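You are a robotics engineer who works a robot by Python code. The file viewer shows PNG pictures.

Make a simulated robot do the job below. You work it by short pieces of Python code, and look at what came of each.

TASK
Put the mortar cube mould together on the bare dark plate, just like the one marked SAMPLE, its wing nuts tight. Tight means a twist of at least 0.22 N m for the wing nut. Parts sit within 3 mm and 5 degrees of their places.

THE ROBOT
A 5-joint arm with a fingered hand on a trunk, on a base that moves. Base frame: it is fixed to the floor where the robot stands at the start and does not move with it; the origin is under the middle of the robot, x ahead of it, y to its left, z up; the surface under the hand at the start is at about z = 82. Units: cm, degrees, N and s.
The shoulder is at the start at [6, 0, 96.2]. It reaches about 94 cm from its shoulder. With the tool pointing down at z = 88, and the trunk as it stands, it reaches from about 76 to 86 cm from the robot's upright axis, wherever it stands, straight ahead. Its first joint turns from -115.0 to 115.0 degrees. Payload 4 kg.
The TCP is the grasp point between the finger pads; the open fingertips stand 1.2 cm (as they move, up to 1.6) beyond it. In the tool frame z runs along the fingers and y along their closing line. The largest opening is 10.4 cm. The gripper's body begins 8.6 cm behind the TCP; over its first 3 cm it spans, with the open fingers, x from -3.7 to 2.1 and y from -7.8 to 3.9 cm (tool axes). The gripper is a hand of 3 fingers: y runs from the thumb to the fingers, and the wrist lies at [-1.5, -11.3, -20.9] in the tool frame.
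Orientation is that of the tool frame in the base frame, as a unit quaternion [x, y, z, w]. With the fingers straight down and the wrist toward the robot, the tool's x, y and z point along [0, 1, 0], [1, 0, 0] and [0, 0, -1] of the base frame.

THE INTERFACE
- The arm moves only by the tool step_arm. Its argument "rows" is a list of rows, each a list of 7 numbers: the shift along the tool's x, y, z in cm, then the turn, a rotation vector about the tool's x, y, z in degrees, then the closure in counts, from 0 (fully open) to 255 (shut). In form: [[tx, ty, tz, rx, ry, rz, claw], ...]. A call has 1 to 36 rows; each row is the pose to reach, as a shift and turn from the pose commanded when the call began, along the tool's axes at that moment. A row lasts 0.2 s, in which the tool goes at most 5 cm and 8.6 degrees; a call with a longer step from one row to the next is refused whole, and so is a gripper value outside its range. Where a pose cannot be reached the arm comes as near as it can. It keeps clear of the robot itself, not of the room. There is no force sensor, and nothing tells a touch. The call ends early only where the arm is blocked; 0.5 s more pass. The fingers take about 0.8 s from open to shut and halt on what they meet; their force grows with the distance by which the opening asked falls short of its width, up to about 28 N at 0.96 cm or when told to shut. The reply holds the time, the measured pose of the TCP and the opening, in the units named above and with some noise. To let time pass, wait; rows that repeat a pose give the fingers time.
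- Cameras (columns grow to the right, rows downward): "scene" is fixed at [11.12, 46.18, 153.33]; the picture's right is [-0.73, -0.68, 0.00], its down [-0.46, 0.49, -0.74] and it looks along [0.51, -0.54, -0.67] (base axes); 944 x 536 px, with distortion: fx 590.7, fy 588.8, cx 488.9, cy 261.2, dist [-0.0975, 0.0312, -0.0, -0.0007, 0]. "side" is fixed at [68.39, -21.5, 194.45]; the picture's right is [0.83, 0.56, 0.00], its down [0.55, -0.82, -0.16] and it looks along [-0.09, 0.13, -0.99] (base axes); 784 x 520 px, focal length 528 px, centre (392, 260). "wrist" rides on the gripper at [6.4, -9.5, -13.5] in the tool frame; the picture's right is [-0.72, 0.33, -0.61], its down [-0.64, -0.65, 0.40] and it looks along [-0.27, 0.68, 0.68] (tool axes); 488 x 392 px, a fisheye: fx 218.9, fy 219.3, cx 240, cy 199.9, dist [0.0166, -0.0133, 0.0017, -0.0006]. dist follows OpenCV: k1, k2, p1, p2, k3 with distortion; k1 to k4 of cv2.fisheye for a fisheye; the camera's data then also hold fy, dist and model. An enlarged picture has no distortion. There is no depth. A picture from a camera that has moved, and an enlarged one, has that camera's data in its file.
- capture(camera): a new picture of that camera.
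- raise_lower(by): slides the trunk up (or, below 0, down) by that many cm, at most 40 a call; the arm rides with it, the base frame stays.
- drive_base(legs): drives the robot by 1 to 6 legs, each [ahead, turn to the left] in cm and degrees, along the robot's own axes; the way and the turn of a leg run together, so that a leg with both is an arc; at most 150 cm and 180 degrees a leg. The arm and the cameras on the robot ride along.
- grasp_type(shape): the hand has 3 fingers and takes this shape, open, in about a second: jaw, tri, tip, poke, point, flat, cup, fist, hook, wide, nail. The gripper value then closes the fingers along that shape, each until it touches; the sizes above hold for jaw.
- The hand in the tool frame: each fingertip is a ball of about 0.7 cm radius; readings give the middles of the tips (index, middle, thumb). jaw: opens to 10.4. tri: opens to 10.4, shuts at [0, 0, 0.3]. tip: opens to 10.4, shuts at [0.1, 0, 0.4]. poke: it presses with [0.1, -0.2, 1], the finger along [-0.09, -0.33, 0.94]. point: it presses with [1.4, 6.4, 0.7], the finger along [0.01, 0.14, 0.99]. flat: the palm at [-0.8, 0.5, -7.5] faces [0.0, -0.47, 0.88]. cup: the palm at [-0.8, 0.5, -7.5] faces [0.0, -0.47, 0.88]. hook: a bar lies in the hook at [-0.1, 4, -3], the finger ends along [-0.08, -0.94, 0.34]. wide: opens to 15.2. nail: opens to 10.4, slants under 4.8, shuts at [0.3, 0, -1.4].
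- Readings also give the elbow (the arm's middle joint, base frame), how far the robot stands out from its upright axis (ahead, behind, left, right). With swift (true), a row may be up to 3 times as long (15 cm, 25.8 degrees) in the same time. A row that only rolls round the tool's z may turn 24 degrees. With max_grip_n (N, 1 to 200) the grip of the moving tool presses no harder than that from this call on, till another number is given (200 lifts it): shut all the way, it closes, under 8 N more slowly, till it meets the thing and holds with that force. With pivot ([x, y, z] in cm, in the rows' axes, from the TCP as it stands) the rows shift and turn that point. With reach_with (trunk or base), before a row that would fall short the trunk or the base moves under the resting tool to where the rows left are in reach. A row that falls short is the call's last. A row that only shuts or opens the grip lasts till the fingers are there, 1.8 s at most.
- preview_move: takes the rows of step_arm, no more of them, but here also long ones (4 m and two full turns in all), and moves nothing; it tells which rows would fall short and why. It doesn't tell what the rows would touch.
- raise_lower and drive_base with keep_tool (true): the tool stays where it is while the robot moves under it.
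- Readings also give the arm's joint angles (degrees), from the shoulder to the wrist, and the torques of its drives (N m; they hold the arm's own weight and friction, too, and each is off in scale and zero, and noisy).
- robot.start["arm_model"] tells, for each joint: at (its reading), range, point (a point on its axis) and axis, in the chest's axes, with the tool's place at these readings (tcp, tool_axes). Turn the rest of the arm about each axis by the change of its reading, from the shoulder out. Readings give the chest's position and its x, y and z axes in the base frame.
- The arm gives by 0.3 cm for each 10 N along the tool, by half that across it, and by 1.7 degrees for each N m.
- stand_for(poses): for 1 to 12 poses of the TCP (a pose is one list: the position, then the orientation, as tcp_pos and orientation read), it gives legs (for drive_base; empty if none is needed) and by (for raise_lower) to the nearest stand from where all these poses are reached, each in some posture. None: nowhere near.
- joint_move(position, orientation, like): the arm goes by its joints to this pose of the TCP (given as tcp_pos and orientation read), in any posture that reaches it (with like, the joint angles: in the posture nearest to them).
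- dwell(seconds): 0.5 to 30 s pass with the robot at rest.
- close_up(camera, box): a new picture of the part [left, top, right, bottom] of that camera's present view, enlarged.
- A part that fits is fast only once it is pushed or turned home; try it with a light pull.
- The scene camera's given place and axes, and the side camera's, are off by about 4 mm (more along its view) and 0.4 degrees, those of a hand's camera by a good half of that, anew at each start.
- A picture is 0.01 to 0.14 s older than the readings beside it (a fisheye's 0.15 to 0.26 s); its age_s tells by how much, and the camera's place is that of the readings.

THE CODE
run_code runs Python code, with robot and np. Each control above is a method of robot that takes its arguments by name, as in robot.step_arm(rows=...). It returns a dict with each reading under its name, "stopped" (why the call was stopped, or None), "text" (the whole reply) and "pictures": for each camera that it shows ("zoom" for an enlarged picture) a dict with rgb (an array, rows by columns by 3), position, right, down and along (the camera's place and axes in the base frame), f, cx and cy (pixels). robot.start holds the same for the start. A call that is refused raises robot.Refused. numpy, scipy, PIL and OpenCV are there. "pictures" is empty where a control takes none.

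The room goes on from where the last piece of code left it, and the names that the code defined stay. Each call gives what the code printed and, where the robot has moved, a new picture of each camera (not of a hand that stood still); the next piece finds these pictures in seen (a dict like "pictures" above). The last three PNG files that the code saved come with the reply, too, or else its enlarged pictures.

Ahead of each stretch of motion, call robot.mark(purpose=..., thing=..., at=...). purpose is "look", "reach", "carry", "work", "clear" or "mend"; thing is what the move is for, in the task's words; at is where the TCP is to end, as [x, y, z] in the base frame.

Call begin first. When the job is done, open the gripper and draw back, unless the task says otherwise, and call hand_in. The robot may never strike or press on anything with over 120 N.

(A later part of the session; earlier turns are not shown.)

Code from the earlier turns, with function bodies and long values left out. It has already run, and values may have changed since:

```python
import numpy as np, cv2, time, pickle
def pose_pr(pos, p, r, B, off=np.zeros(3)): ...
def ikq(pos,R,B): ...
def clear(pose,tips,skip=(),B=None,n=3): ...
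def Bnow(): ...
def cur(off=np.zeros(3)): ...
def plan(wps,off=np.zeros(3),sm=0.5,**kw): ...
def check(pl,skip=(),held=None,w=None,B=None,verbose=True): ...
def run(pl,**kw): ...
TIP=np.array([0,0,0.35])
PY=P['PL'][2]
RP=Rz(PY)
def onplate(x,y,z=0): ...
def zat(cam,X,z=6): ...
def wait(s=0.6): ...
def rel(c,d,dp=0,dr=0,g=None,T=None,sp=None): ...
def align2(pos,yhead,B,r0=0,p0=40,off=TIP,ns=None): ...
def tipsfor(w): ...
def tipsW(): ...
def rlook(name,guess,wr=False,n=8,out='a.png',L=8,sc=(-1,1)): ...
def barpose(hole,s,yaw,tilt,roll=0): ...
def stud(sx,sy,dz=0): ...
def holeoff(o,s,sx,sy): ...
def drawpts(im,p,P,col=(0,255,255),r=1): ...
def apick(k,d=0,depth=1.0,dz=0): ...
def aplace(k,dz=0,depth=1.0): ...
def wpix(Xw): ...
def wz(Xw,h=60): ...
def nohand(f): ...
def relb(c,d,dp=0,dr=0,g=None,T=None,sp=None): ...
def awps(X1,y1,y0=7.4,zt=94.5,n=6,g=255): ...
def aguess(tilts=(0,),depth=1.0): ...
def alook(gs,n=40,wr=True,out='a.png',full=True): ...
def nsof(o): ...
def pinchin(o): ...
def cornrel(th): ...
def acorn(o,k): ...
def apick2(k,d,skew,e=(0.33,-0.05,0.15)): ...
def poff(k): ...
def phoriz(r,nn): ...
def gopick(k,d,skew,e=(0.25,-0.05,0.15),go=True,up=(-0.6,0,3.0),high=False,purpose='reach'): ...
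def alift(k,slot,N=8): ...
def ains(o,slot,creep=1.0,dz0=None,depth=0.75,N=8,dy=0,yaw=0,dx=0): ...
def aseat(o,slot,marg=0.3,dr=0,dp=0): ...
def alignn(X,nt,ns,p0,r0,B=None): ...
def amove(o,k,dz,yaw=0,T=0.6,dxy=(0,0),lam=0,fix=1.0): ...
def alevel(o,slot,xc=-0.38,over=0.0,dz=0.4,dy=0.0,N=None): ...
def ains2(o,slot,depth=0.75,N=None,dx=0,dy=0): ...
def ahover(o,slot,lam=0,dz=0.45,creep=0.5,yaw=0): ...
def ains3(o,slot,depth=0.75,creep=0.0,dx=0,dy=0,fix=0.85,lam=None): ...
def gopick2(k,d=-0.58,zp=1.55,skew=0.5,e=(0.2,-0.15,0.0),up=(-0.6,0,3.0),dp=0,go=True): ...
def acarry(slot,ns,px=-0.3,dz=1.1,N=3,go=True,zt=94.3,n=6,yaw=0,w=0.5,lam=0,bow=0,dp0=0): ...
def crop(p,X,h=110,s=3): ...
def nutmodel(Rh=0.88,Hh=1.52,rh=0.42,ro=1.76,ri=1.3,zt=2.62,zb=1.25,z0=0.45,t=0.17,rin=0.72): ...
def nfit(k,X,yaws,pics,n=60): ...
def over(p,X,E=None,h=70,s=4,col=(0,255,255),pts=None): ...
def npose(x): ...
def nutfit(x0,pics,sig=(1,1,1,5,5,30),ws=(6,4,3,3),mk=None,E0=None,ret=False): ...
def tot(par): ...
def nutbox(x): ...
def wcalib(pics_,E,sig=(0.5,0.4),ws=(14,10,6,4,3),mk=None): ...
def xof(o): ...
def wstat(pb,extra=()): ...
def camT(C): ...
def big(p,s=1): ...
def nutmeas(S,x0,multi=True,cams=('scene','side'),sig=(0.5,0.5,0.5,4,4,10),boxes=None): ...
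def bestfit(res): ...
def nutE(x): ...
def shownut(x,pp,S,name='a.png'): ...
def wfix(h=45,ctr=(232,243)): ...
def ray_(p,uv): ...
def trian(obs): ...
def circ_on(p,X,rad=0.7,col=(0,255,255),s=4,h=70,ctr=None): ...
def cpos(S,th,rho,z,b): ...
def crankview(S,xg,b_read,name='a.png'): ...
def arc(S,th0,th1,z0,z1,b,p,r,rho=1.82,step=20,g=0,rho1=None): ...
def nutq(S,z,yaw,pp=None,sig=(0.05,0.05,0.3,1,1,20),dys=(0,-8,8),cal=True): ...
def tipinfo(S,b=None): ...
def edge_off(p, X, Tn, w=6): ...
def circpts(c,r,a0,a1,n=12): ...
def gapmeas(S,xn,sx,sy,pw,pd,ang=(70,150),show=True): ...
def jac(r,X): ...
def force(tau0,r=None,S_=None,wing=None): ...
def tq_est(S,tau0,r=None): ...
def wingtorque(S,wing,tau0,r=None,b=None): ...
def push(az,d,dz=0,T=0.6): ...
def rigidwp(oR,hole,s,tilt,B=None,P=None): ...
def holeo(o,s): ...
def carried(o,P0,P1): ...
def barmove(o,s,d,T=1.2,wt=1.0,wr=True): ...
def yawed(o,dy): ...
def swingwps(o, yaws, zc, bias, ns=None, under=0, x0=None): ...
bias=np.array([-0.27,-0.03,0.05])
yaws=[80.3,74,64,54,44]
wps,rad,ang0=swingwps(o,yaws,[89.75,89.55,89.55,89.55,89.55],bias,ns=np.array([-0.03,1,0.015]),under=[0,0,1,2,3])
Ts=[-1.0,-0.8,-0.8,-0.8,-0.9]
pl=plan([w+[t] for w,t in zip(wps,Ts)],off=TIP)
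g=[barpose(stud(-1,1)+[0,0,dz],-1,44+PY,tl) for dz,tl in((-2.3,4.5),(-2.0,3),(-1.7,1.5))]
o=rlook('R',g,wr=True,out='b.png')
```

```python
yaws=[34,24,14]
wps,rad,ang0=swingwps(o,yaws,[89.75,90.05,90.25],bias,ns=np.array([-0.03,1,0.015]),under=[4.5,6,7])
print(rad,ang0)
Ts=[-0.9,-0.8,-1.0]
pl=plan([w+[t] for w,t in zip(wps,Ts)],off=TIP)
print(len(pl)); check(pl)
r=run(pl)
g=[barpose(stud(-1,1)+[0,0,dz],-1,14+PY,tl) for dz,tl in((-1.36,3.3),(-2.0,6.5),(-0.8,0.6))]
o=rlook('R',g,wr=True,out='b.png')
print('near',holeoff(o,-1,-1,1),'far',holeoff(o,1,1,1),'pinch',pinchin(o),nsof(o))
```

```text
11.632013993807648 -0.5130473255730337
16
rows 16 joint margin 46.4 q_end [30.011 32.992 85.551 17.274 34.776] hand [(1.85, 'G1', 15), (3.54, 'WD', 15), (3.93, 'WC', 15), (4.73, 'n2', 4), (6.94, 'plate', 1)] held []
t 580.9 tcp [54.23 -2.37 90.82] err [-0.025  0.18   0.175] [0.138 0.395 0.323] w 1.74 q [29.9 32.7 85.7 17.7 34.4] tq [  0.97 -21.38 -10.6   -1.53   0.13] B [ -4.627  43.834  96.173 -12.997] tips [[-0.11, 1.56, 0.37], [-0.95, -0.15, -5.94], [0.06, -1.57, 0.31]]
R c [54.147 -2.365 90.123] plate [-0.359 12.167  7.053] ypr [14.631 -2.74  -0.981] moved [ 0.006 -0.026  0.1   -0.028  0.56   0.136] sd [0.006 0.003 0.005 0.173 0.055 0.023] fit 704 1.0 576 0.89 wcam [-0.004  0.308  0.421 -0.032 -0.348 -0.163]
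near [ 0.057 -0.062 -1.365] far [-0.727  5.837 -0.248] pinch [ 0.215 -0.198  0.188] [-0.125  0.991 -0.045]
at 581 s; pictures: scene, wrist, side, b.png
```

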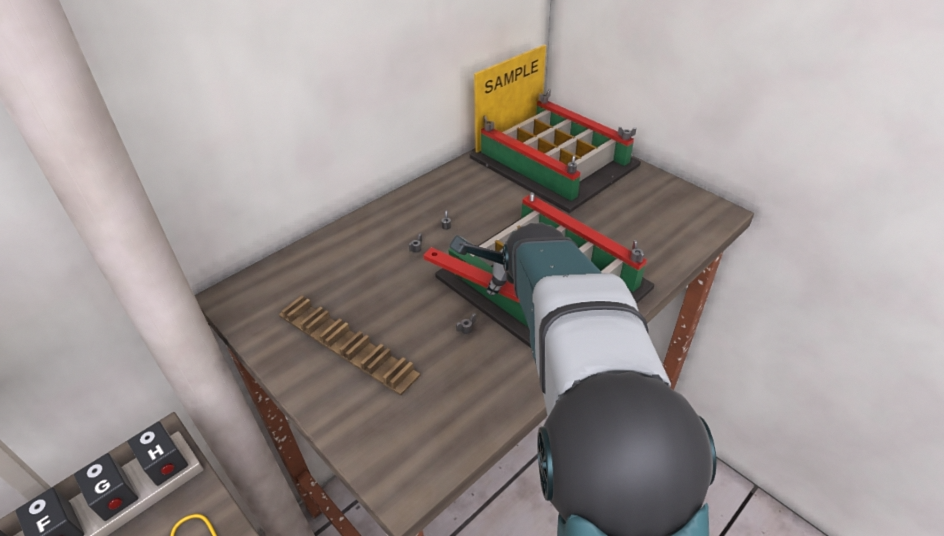

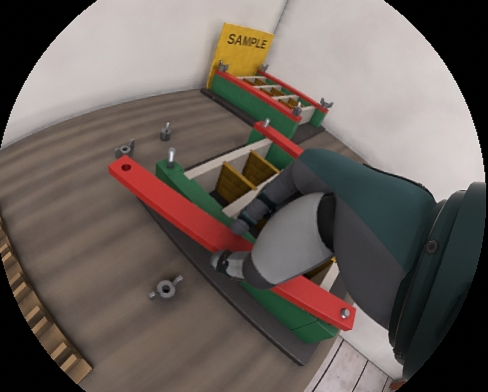

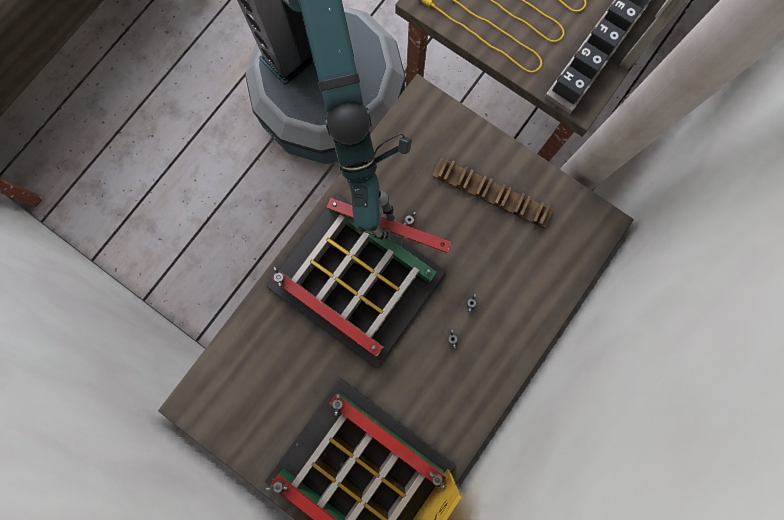

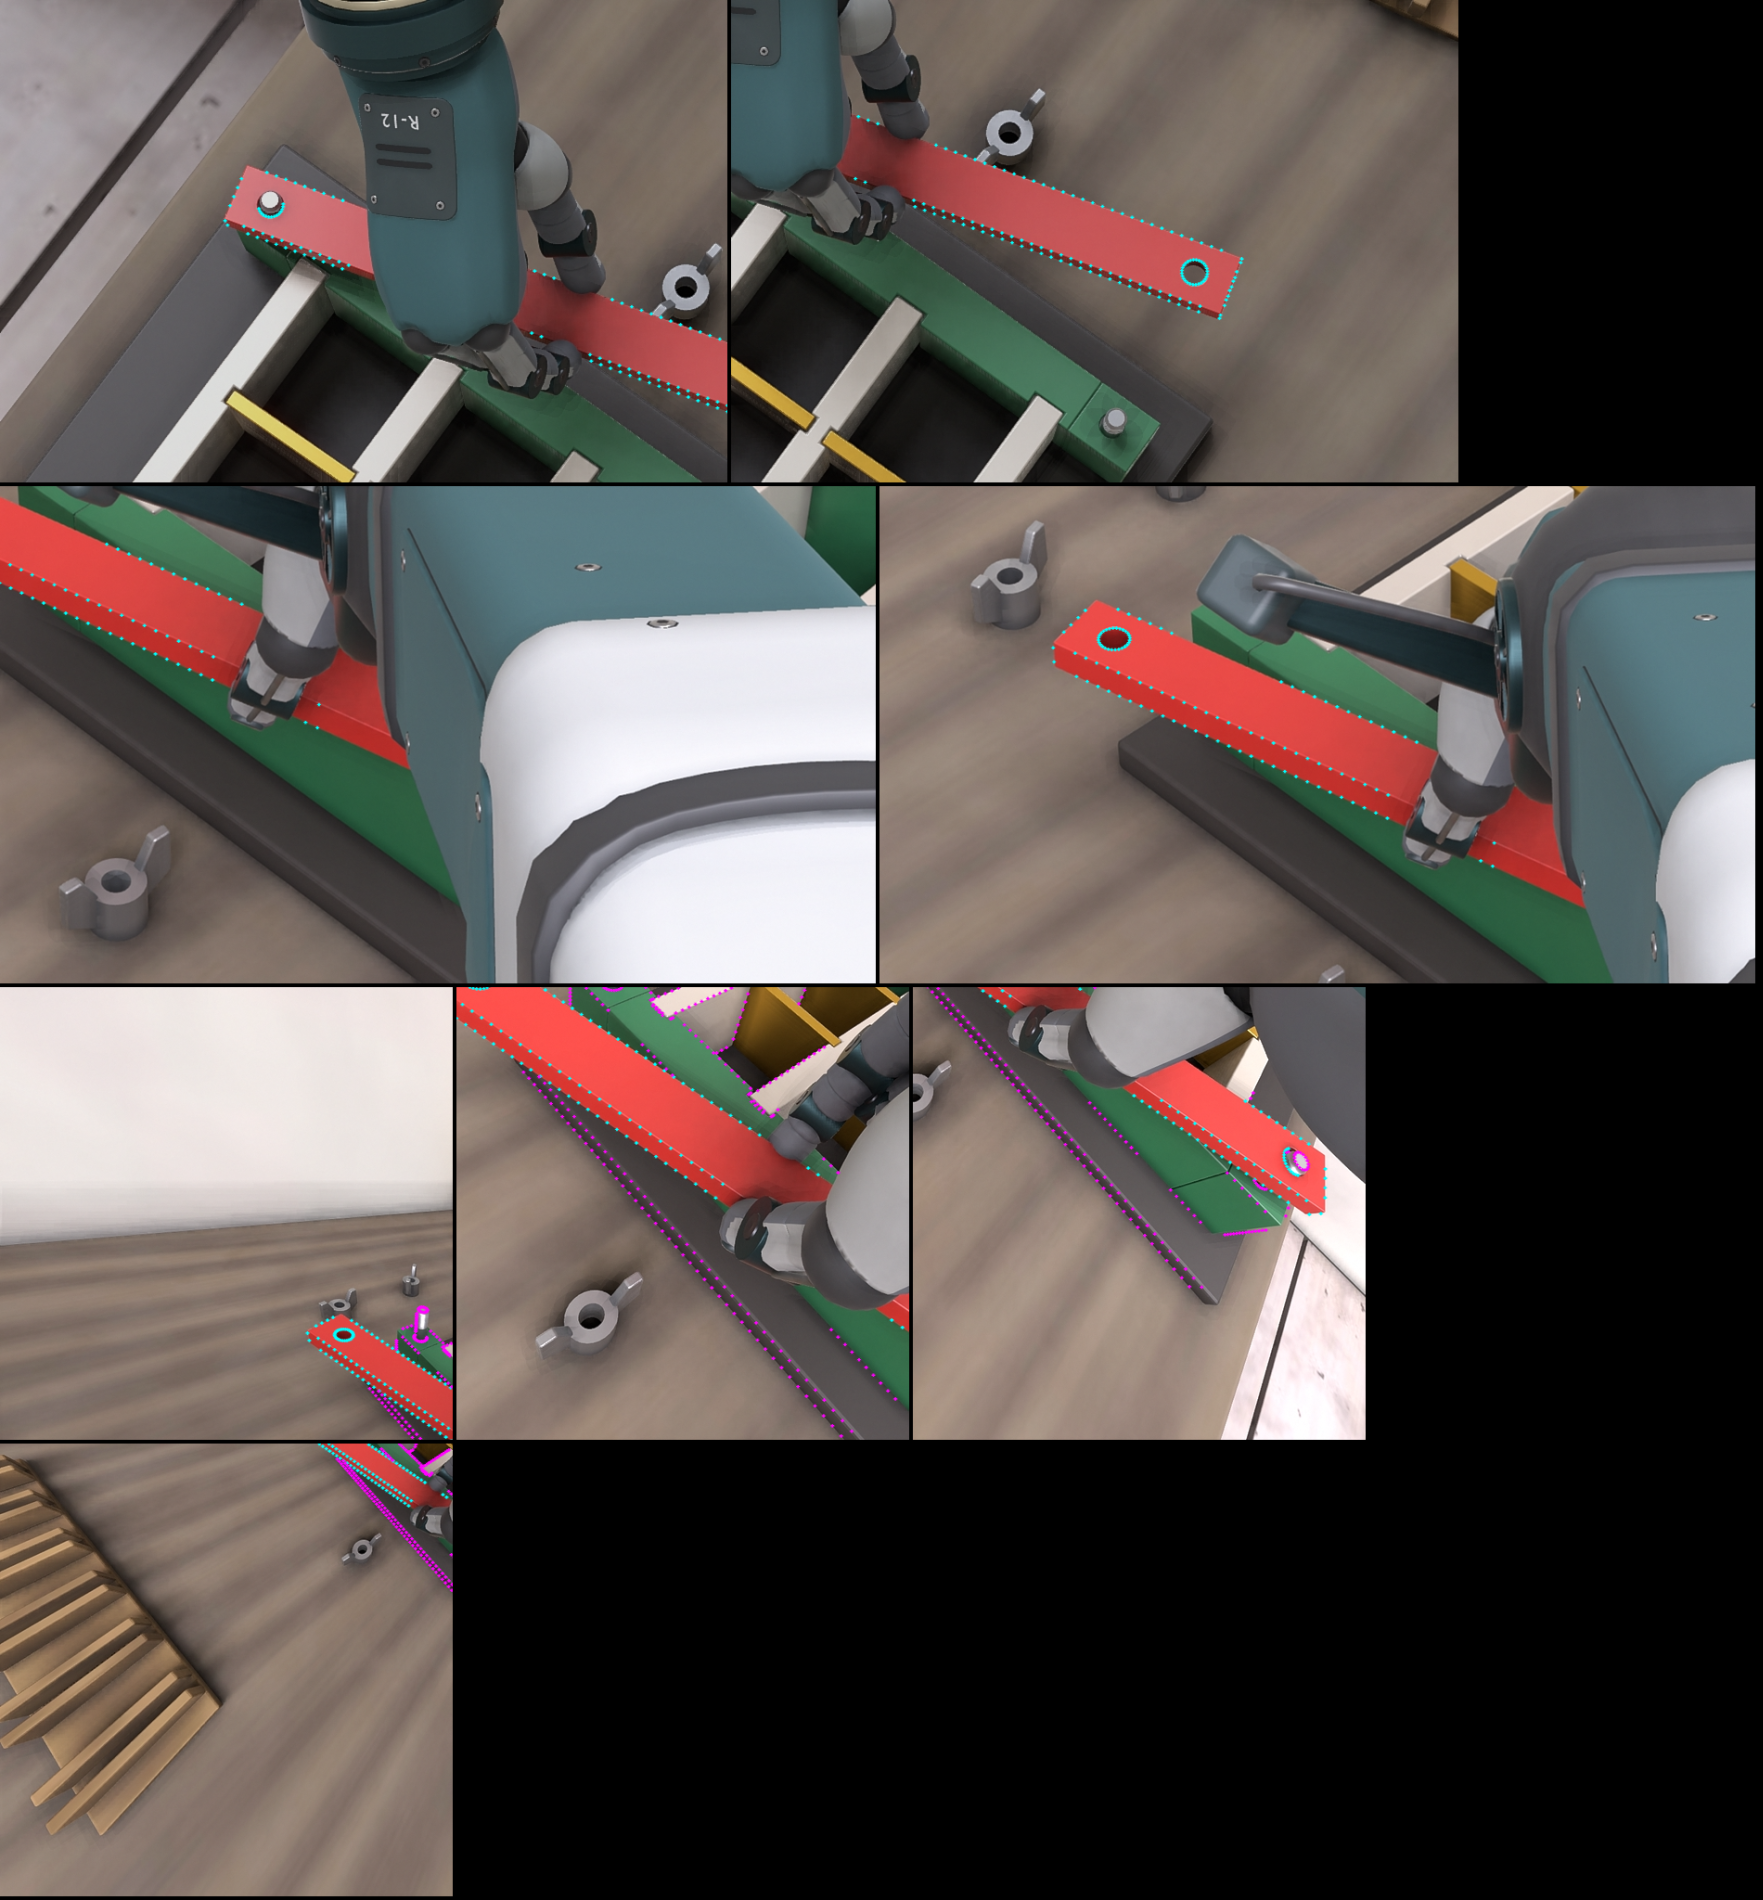

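```python
yaws=[10,5,0.1]
wps,rad,ang0=swingwps(o,yaws,[90.42,90.45,90.45],bias,ns=np.array([-0.03,1,0.0]),under=[7.5,8.5,9])
Ts=[-0.7,-0.6,-0.9]
pl=plan([w+[t] for w,t in zip(wps,Ts)],off=TIP)
print(len(pl),np.round(wps[-1],1)); check(pl)
r=run(pl); wait(0.5)
g=[barpose(stud(-1,1)+[0,0,dz],-1,0.3+PY,tl) for dz,tl in((-1.36,4.2),(-2.0,7),(-0.8,1.6))]
o=rlook('R',g,wr=True,out='b.png')
print('near',holeoff(o,-1,-1,1),'far',holeoff(o,1,1,1),'pinch',pinchin(o),nsof(o))
big(zat('side',stud(1,1))).save('a.png')
```

```text
14 [ 54.6  -5.4  90.7  50.   48.7 255. ]
rows 14 joint margin 51.0 q_end [31.966 33.873 87.546  8.555 48.711] hand [(1.85, 'G1', 0), (2.64, 'WD', 10), (3.22, 'WC', 13), (4.53, 'aML', 13), (5.58, 'n2', 0)] held []
t 583.9 tcp [54.28 -5.43 91.17] err [-0.108  0.04   0.233] [-0.204  0.683  0.382] w 1.73 q [32.  33.6 87.5  9.2 48. ] tq [  1.13 -22.17 -10.32  -1.76   0.08] B [ -4.627  43.834  96.173 -12.997] tips [[-0.11, 1.56, 0.37], [-0.95, -0.15, -5.94], [0.06, -1.57, 0.31]]
t 584.4 tcp [54.28 -5.44 91.18] err [-0.108  0.03   0.243] [-0.204  0.683  0.382] w 1.71 q [32.  33.6 87.5  9.2 48. ] tq [  1.   -22.35 -10.32  -1.8    0.08] B [ -4.626  43.833  96.173 -12.997] tips [[-0.11, 1.56, 0.37], [-0.95, -0.15, -5.94], [0.06, -1.57, 0.31]]
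R c [54.281 -5.397 90.461] plate [-0.1    9.142  7.391] ypr [-0.393 -4.457 -0.487] moved [-0.004 -0.006  0.036  0.616  0.235  0.124] sd [0.008 0.003 0.007 0.212 0.056 0.033] fit 751 0.99 596 0.87 wcam [-0.175  0.492  0.195  0.343  0.095  0.231]
near [-0.028 -0.059 -1.376] far [-0.099 -0.219  0.441] pinch [ 0.322 -0.036  0.165] [-0.16   0.982 -0.102]
at 584 s; pictures: scene, wrist, side, b.png, a.png
```

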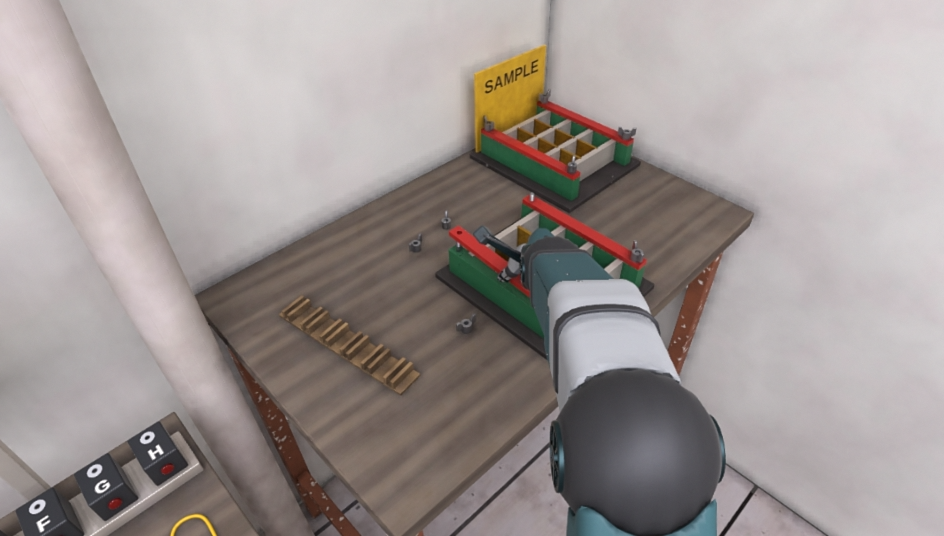

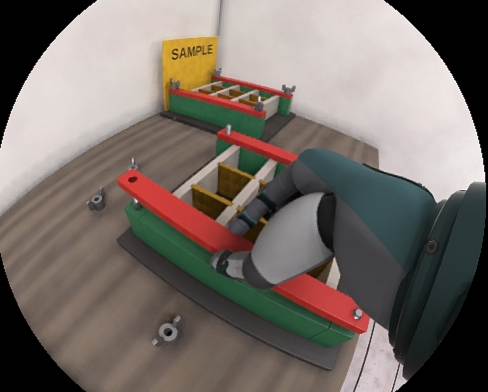

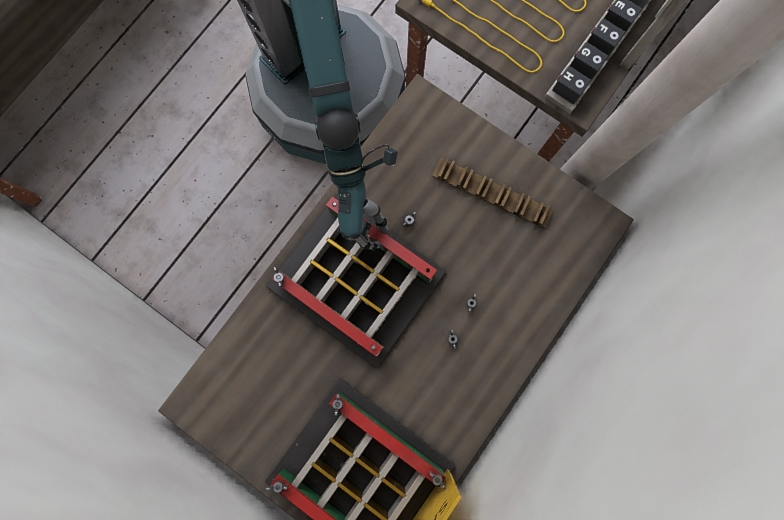

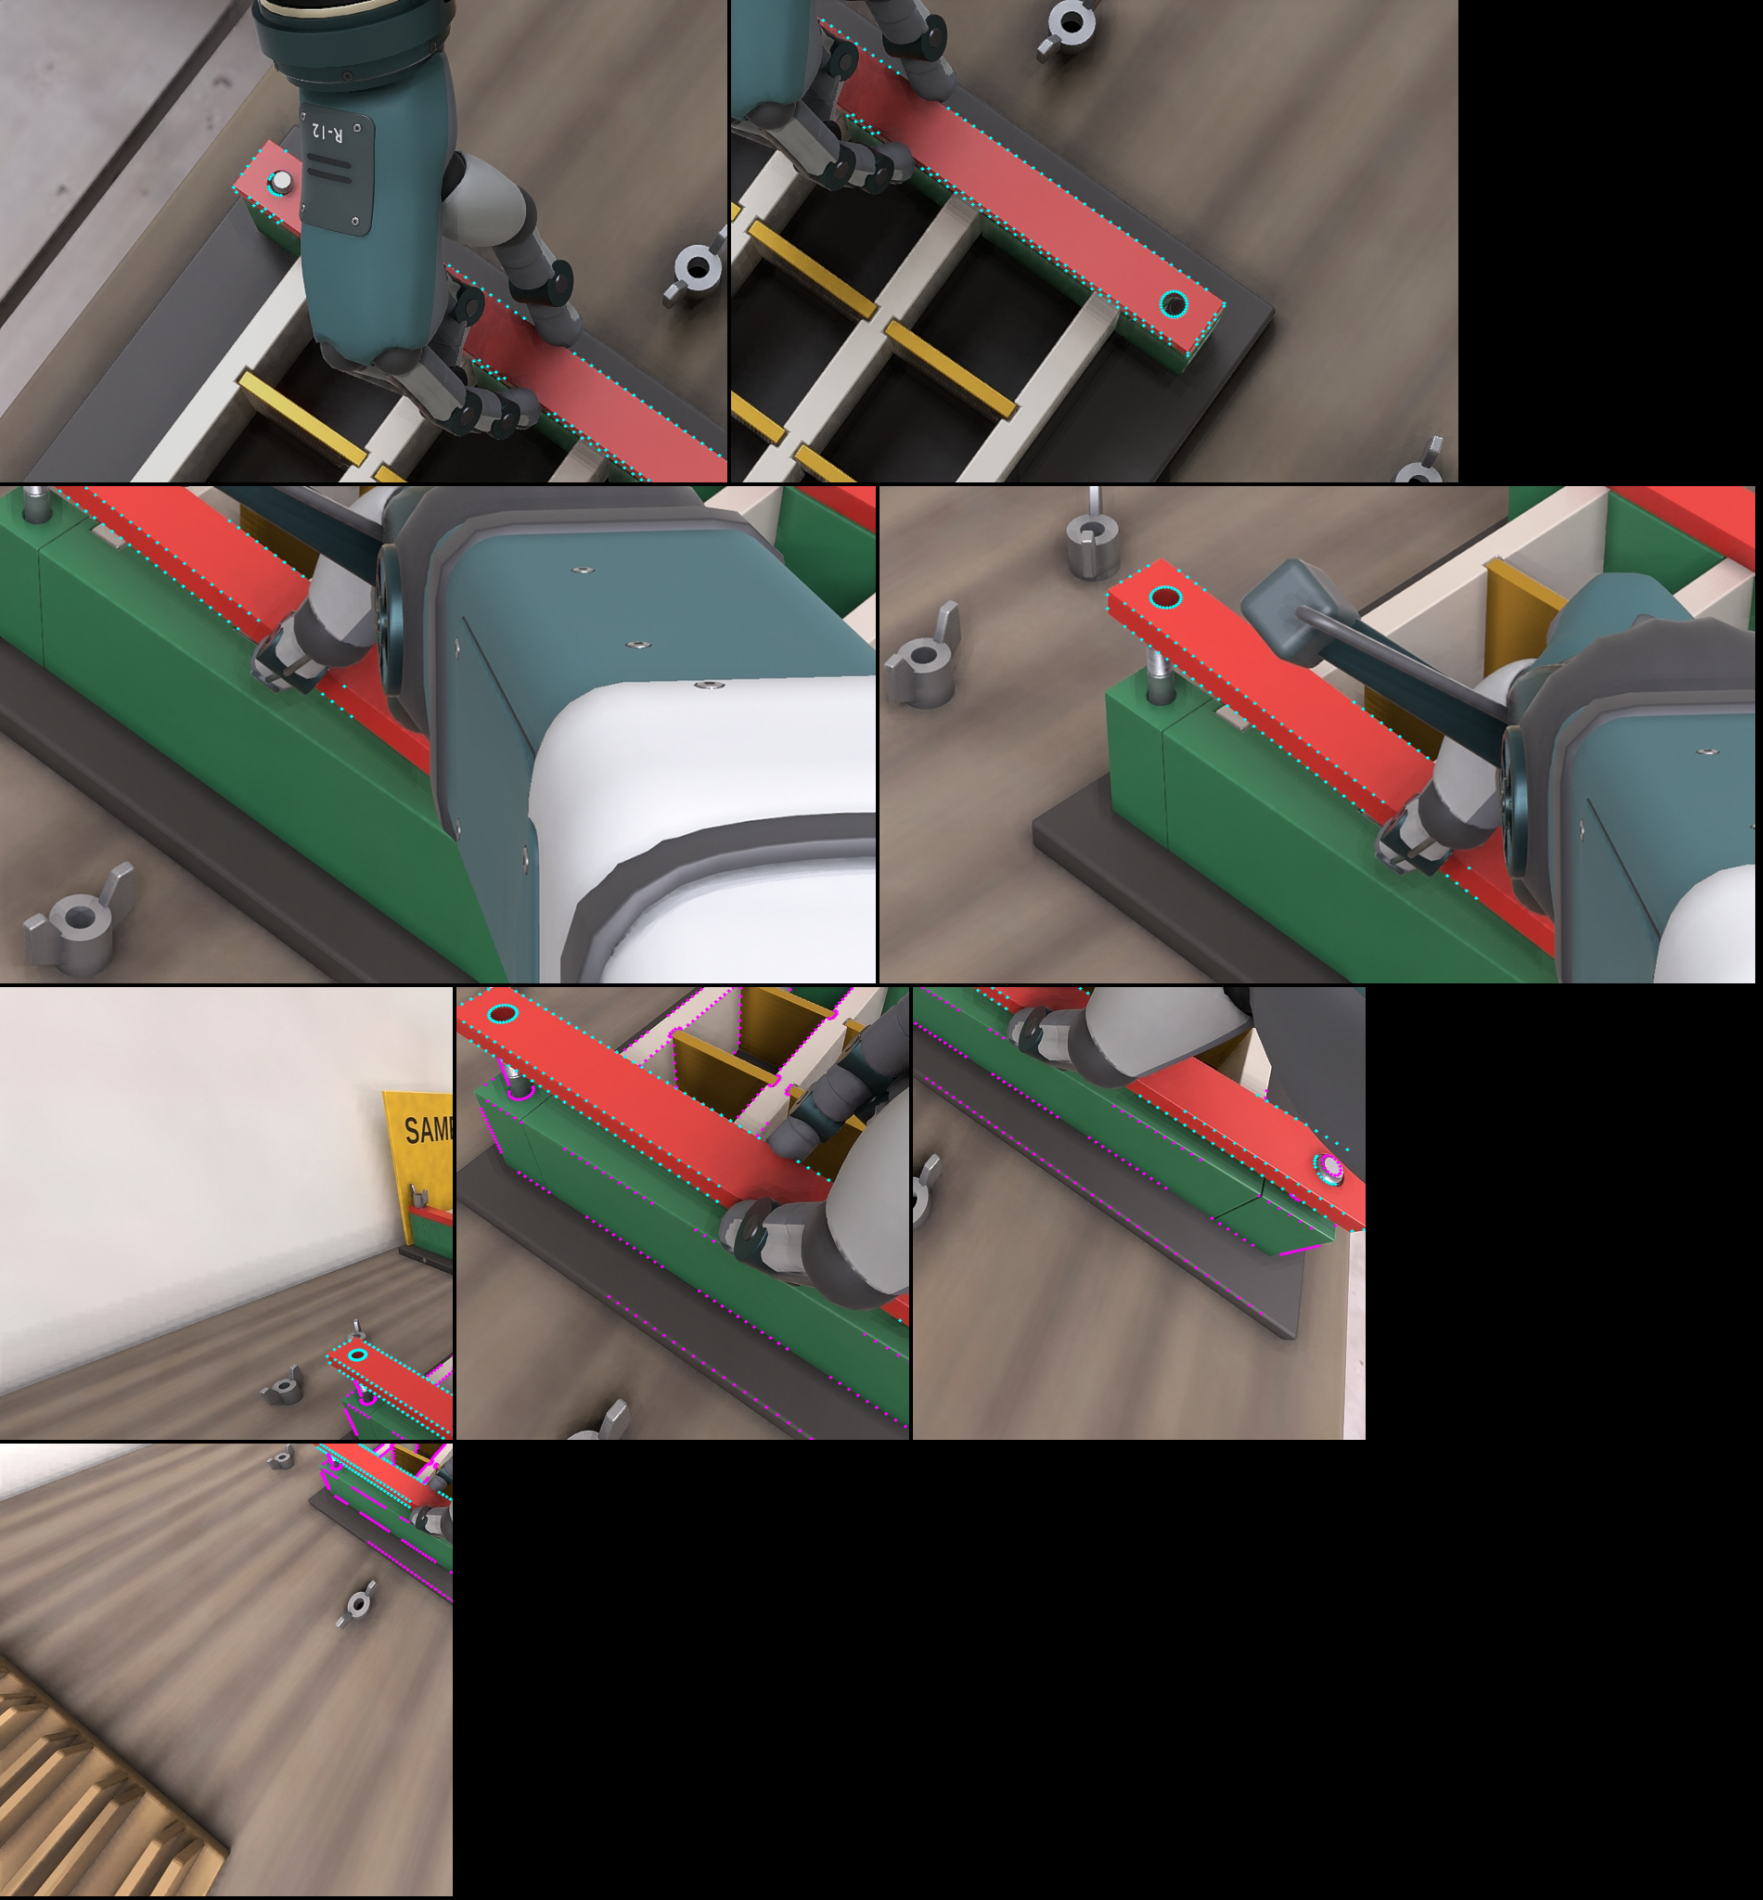

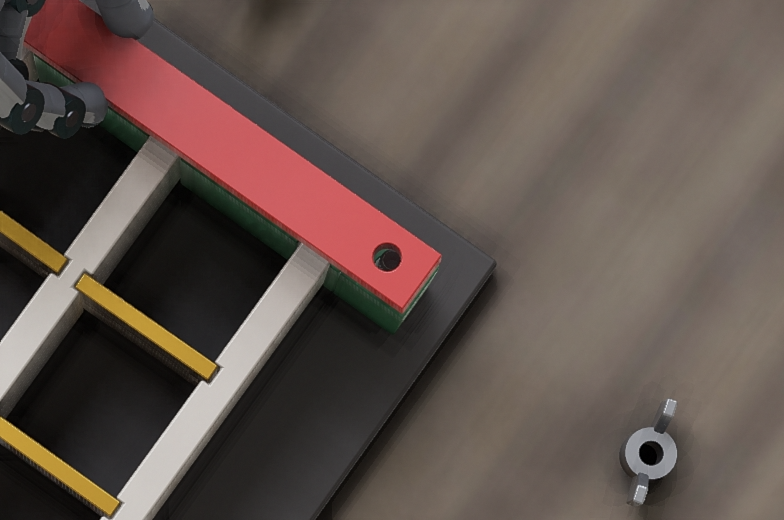

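```python
def hookmove(o,d,T=0.8,wt=0.5):
    c=cur(TIP)
    r=run(plan([rel(c,d,g=255,T=T)],off=TIP))
    if wt: wait(wt)
    hn=o[0]+o[1]@np.array([-11.69,0,-0.475]); yaw=np.degrees(np.arctan2(o[1][1,0],o[1][0,0])); tl=np.degrees(np.arcsin(o[1][2,0]))
    dy=np.degrees(d[1]/11.69); dt=np.degrees(d[2]/11.69)
    g=[barpose(hn,-1,yaw+dy,tl+dt),barpose(hn+[0,0,d[2]],-1,yaw+dy,tl),barpose(hn+[0,0,2*d[2]],-1,yaw+dy,tl-dt)]
    o2=rlook('R',g,wr=True,out='b.png')
    print('near',holeoff(o2,-1,-1,1),'far',holeoff(o2,1,1,1),'pinch',pinchin(o2))
    return o2
o=hookmove(o,[0.05,0.11,-0.15])
big(zat('side',stud(1,1))).save('b.png')
```

```text
t 585.9 tcp [54.25 -5.23 90.98] err [-0.192  0.132  0.193] [-0.196  0.574  0.289] w 1.73 q [31.9 33.6 87.8  8.9 48.1] tq [  1.15 -22.28  -9.85  -1.79   0.06] B [ -4.625  43.833  96.173 -12.997] tips [[-0.11, 1.56, 0.37], [-0.95, -0.15, -5.94], [0.06, -1.68, 0.37]]
t 586.4 tcp [54.25 -5.23 90.97] err [-0.192  0.132  0.183] [-0.222  0.463  0.396] w 1.73 q [31.9 33.6 87.8  8.9 48.1] tq [  1.35 -21.94 -10.07  -1.65   0.08] B [ -4.625  43.832  96.173 -12.997] tips [[-0.11, 1.56, 0.37], [-0.95, -0.15, -5.94], [0.06, -1.68, 0.37]]
R c [54.298 -5.271 90.318] plate [-0.088  9.269  7.248] ypr [ 0.247 -3.676 -0.547] moved [ 0.043  0.036 -0.213 -0.09  -0.135  0.03 ] sd [0.008 0.004 0.008 0.218 0.058 0.032] fit 754 0.99 584 0.87 wcam [-0.126  0.4    0.387  0.384 -0.013  0.244]
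near [-0.034 -0.062 -1.361] far [-0.082  0.038  0.138] pinch [ 0.357 -0.056  0.16 ]
at 586 s; pictures: scene, wrist, side, b.png
```

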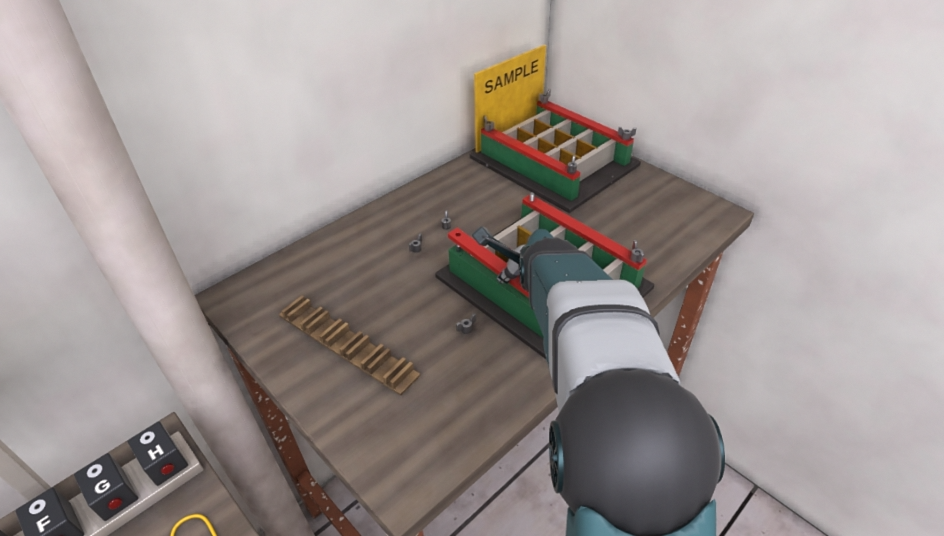

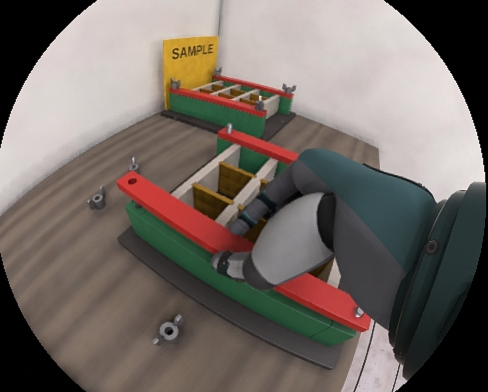

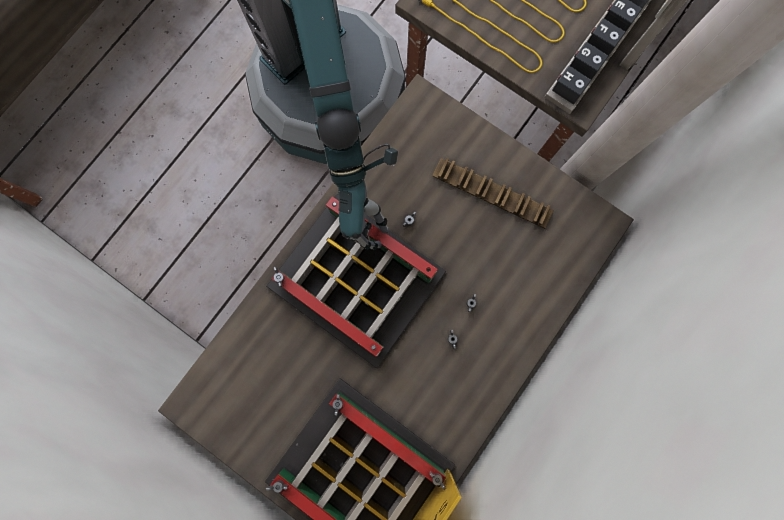

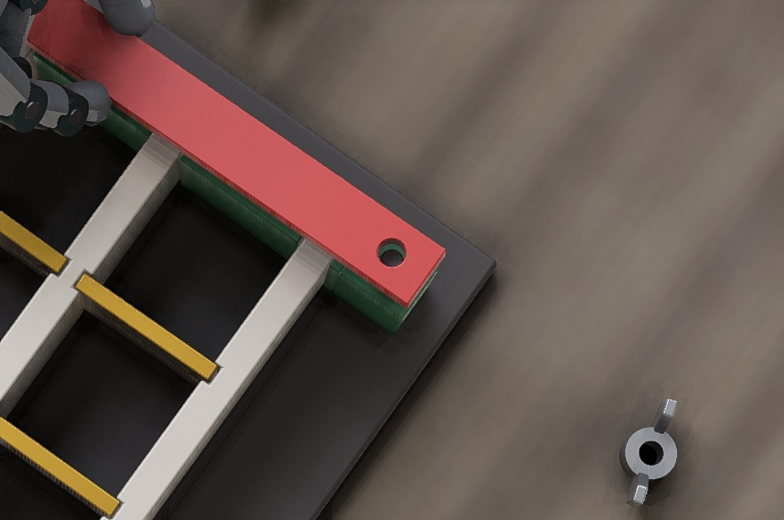

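```python
o=hookmove(o,[0.02,-0.01,-0.6],T=1.0,wt=0)
big(zat('side',stud(1,1))).save('b.png')
```

```text
t 588.3 tcp [54.3  -5.33 90.29] err [-0.162  0.043  0.103] [-0.231  0.572  0.393] w 1.78 q [31.9 34.1 87.9  8.2 48. ] tq [  1.97 -21.91  -9.54  -1.7    0.06] B [ -4.624  43.832  96.173 -12.997] tips [[-0.11, 1.56, 0.37], [-0.95, -0.15, -5.94], [0.06, -1.68, 0.37]]
R c [54.286 -5.315 89.686] plate [-0.099  9.224  6.616] ypr [-0.048 -0.778 -1.234] moved [-0.008  0.002 -0.012 -0.567 -0.168 -0.054] sd [0.01  0.003 0.008 0.238 0.062 0.026] fit 747 0.94 597 0.93 wcam [-0.25   0.162  0.188 -0.081  0.234 -0.059]
near [-0.091 -0.053 -1.403] far [-0.094 -0.072 -1.085] pinch [ 0.38  -0.023  0.209]
at 588 s; pictures: scene, wrist, side, b.png
```

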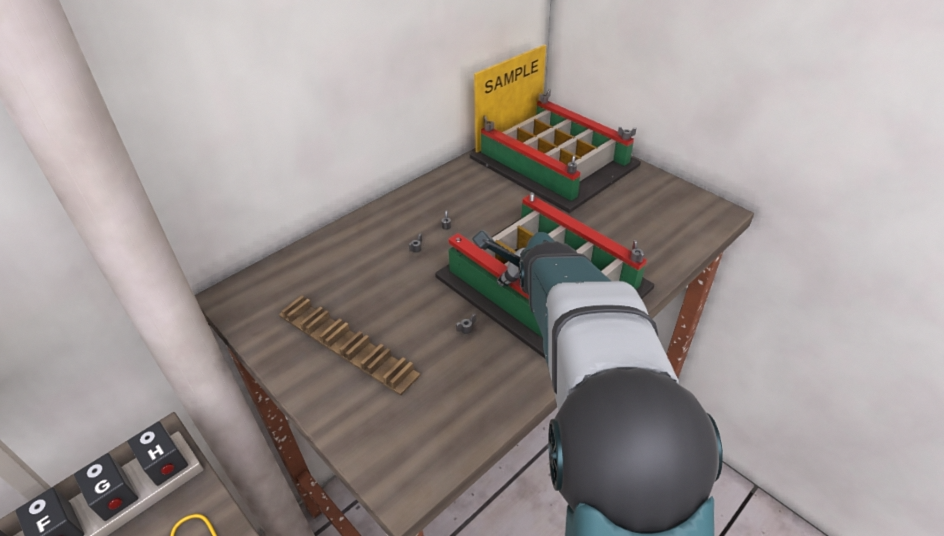

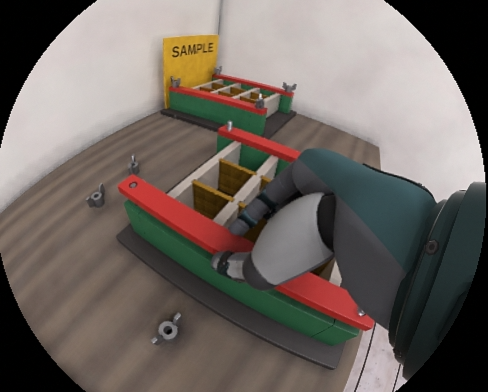

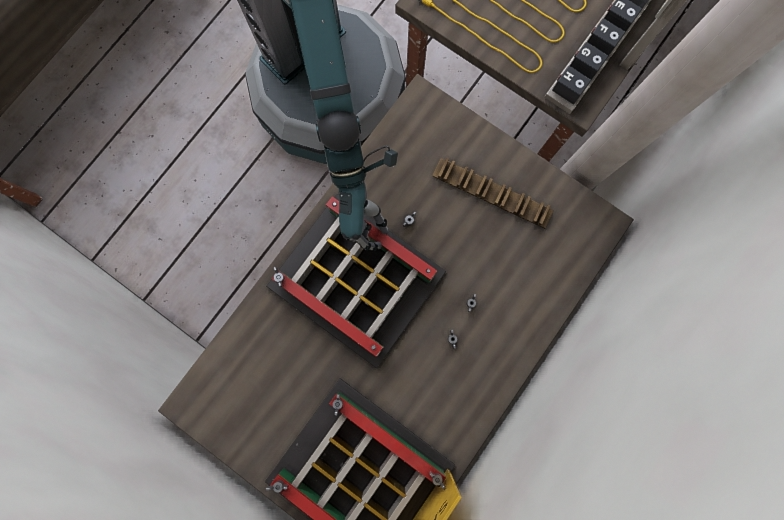

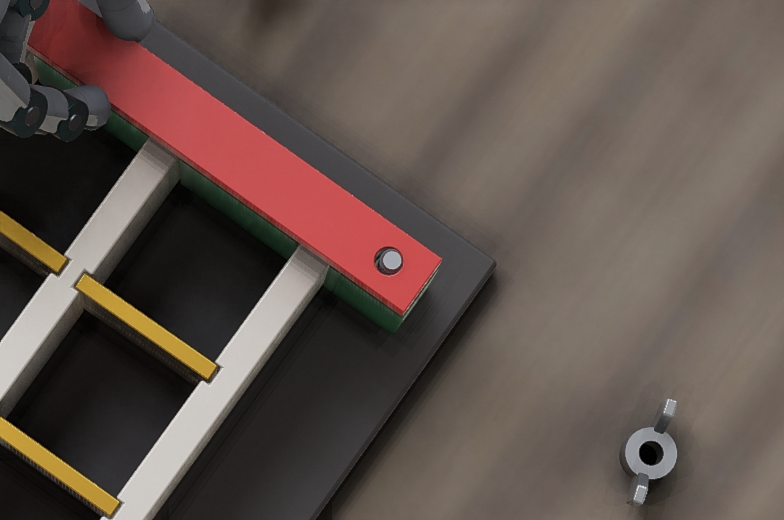

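```python
c=cur(TIP)
r=run(plan([rel(c,[0.08,0.06,-1.22],g=255,T=1.2)],off=TIP))
g=[(onplate(0,9.28,5.46),RP)]
o=rlook('R',g,wr=True,out='b.png')
print('near',holeoff(o,-1,-1,1),'far',holeoff(o,1,1,1))
```

```text
t 590.1 tcp [54.37 -5.24 90.08] err [-0.174  0.077  1.113] [-0.531  0.186  0.214] w 1.84 q [31.9 34.5 88.4  6.9 48.1] tq [ -0.23 -11.58  -2.85   0.61  -0.3 ] B [ -4.625  43.832  96.173 -12.997] tips [[-0.11, 1.56, 0.37], [-0.95, -0.15, -5.94], [0.06, -1.6, 0.31]]
R c [54.426 -5.133 88.519] plate [0.033 9.412 5.449] ypr [ 0.111 -0.27  -0.485] moved [ 0.003 -0.008 -0.004 -1.093  0.062  0.003] sd [0.015 0.004 0.009 0.423 0.074 0.033] fit 497 0.92 652 0.86 wcam [-0.289 -0.067  0.507 -0.968  0.069 -0.806]
near [ 0.036  0.109 -2.466] far [ 0.036  0.154 -2.356]
at 590 s; pictures: scene, wrist, side, b.png
```

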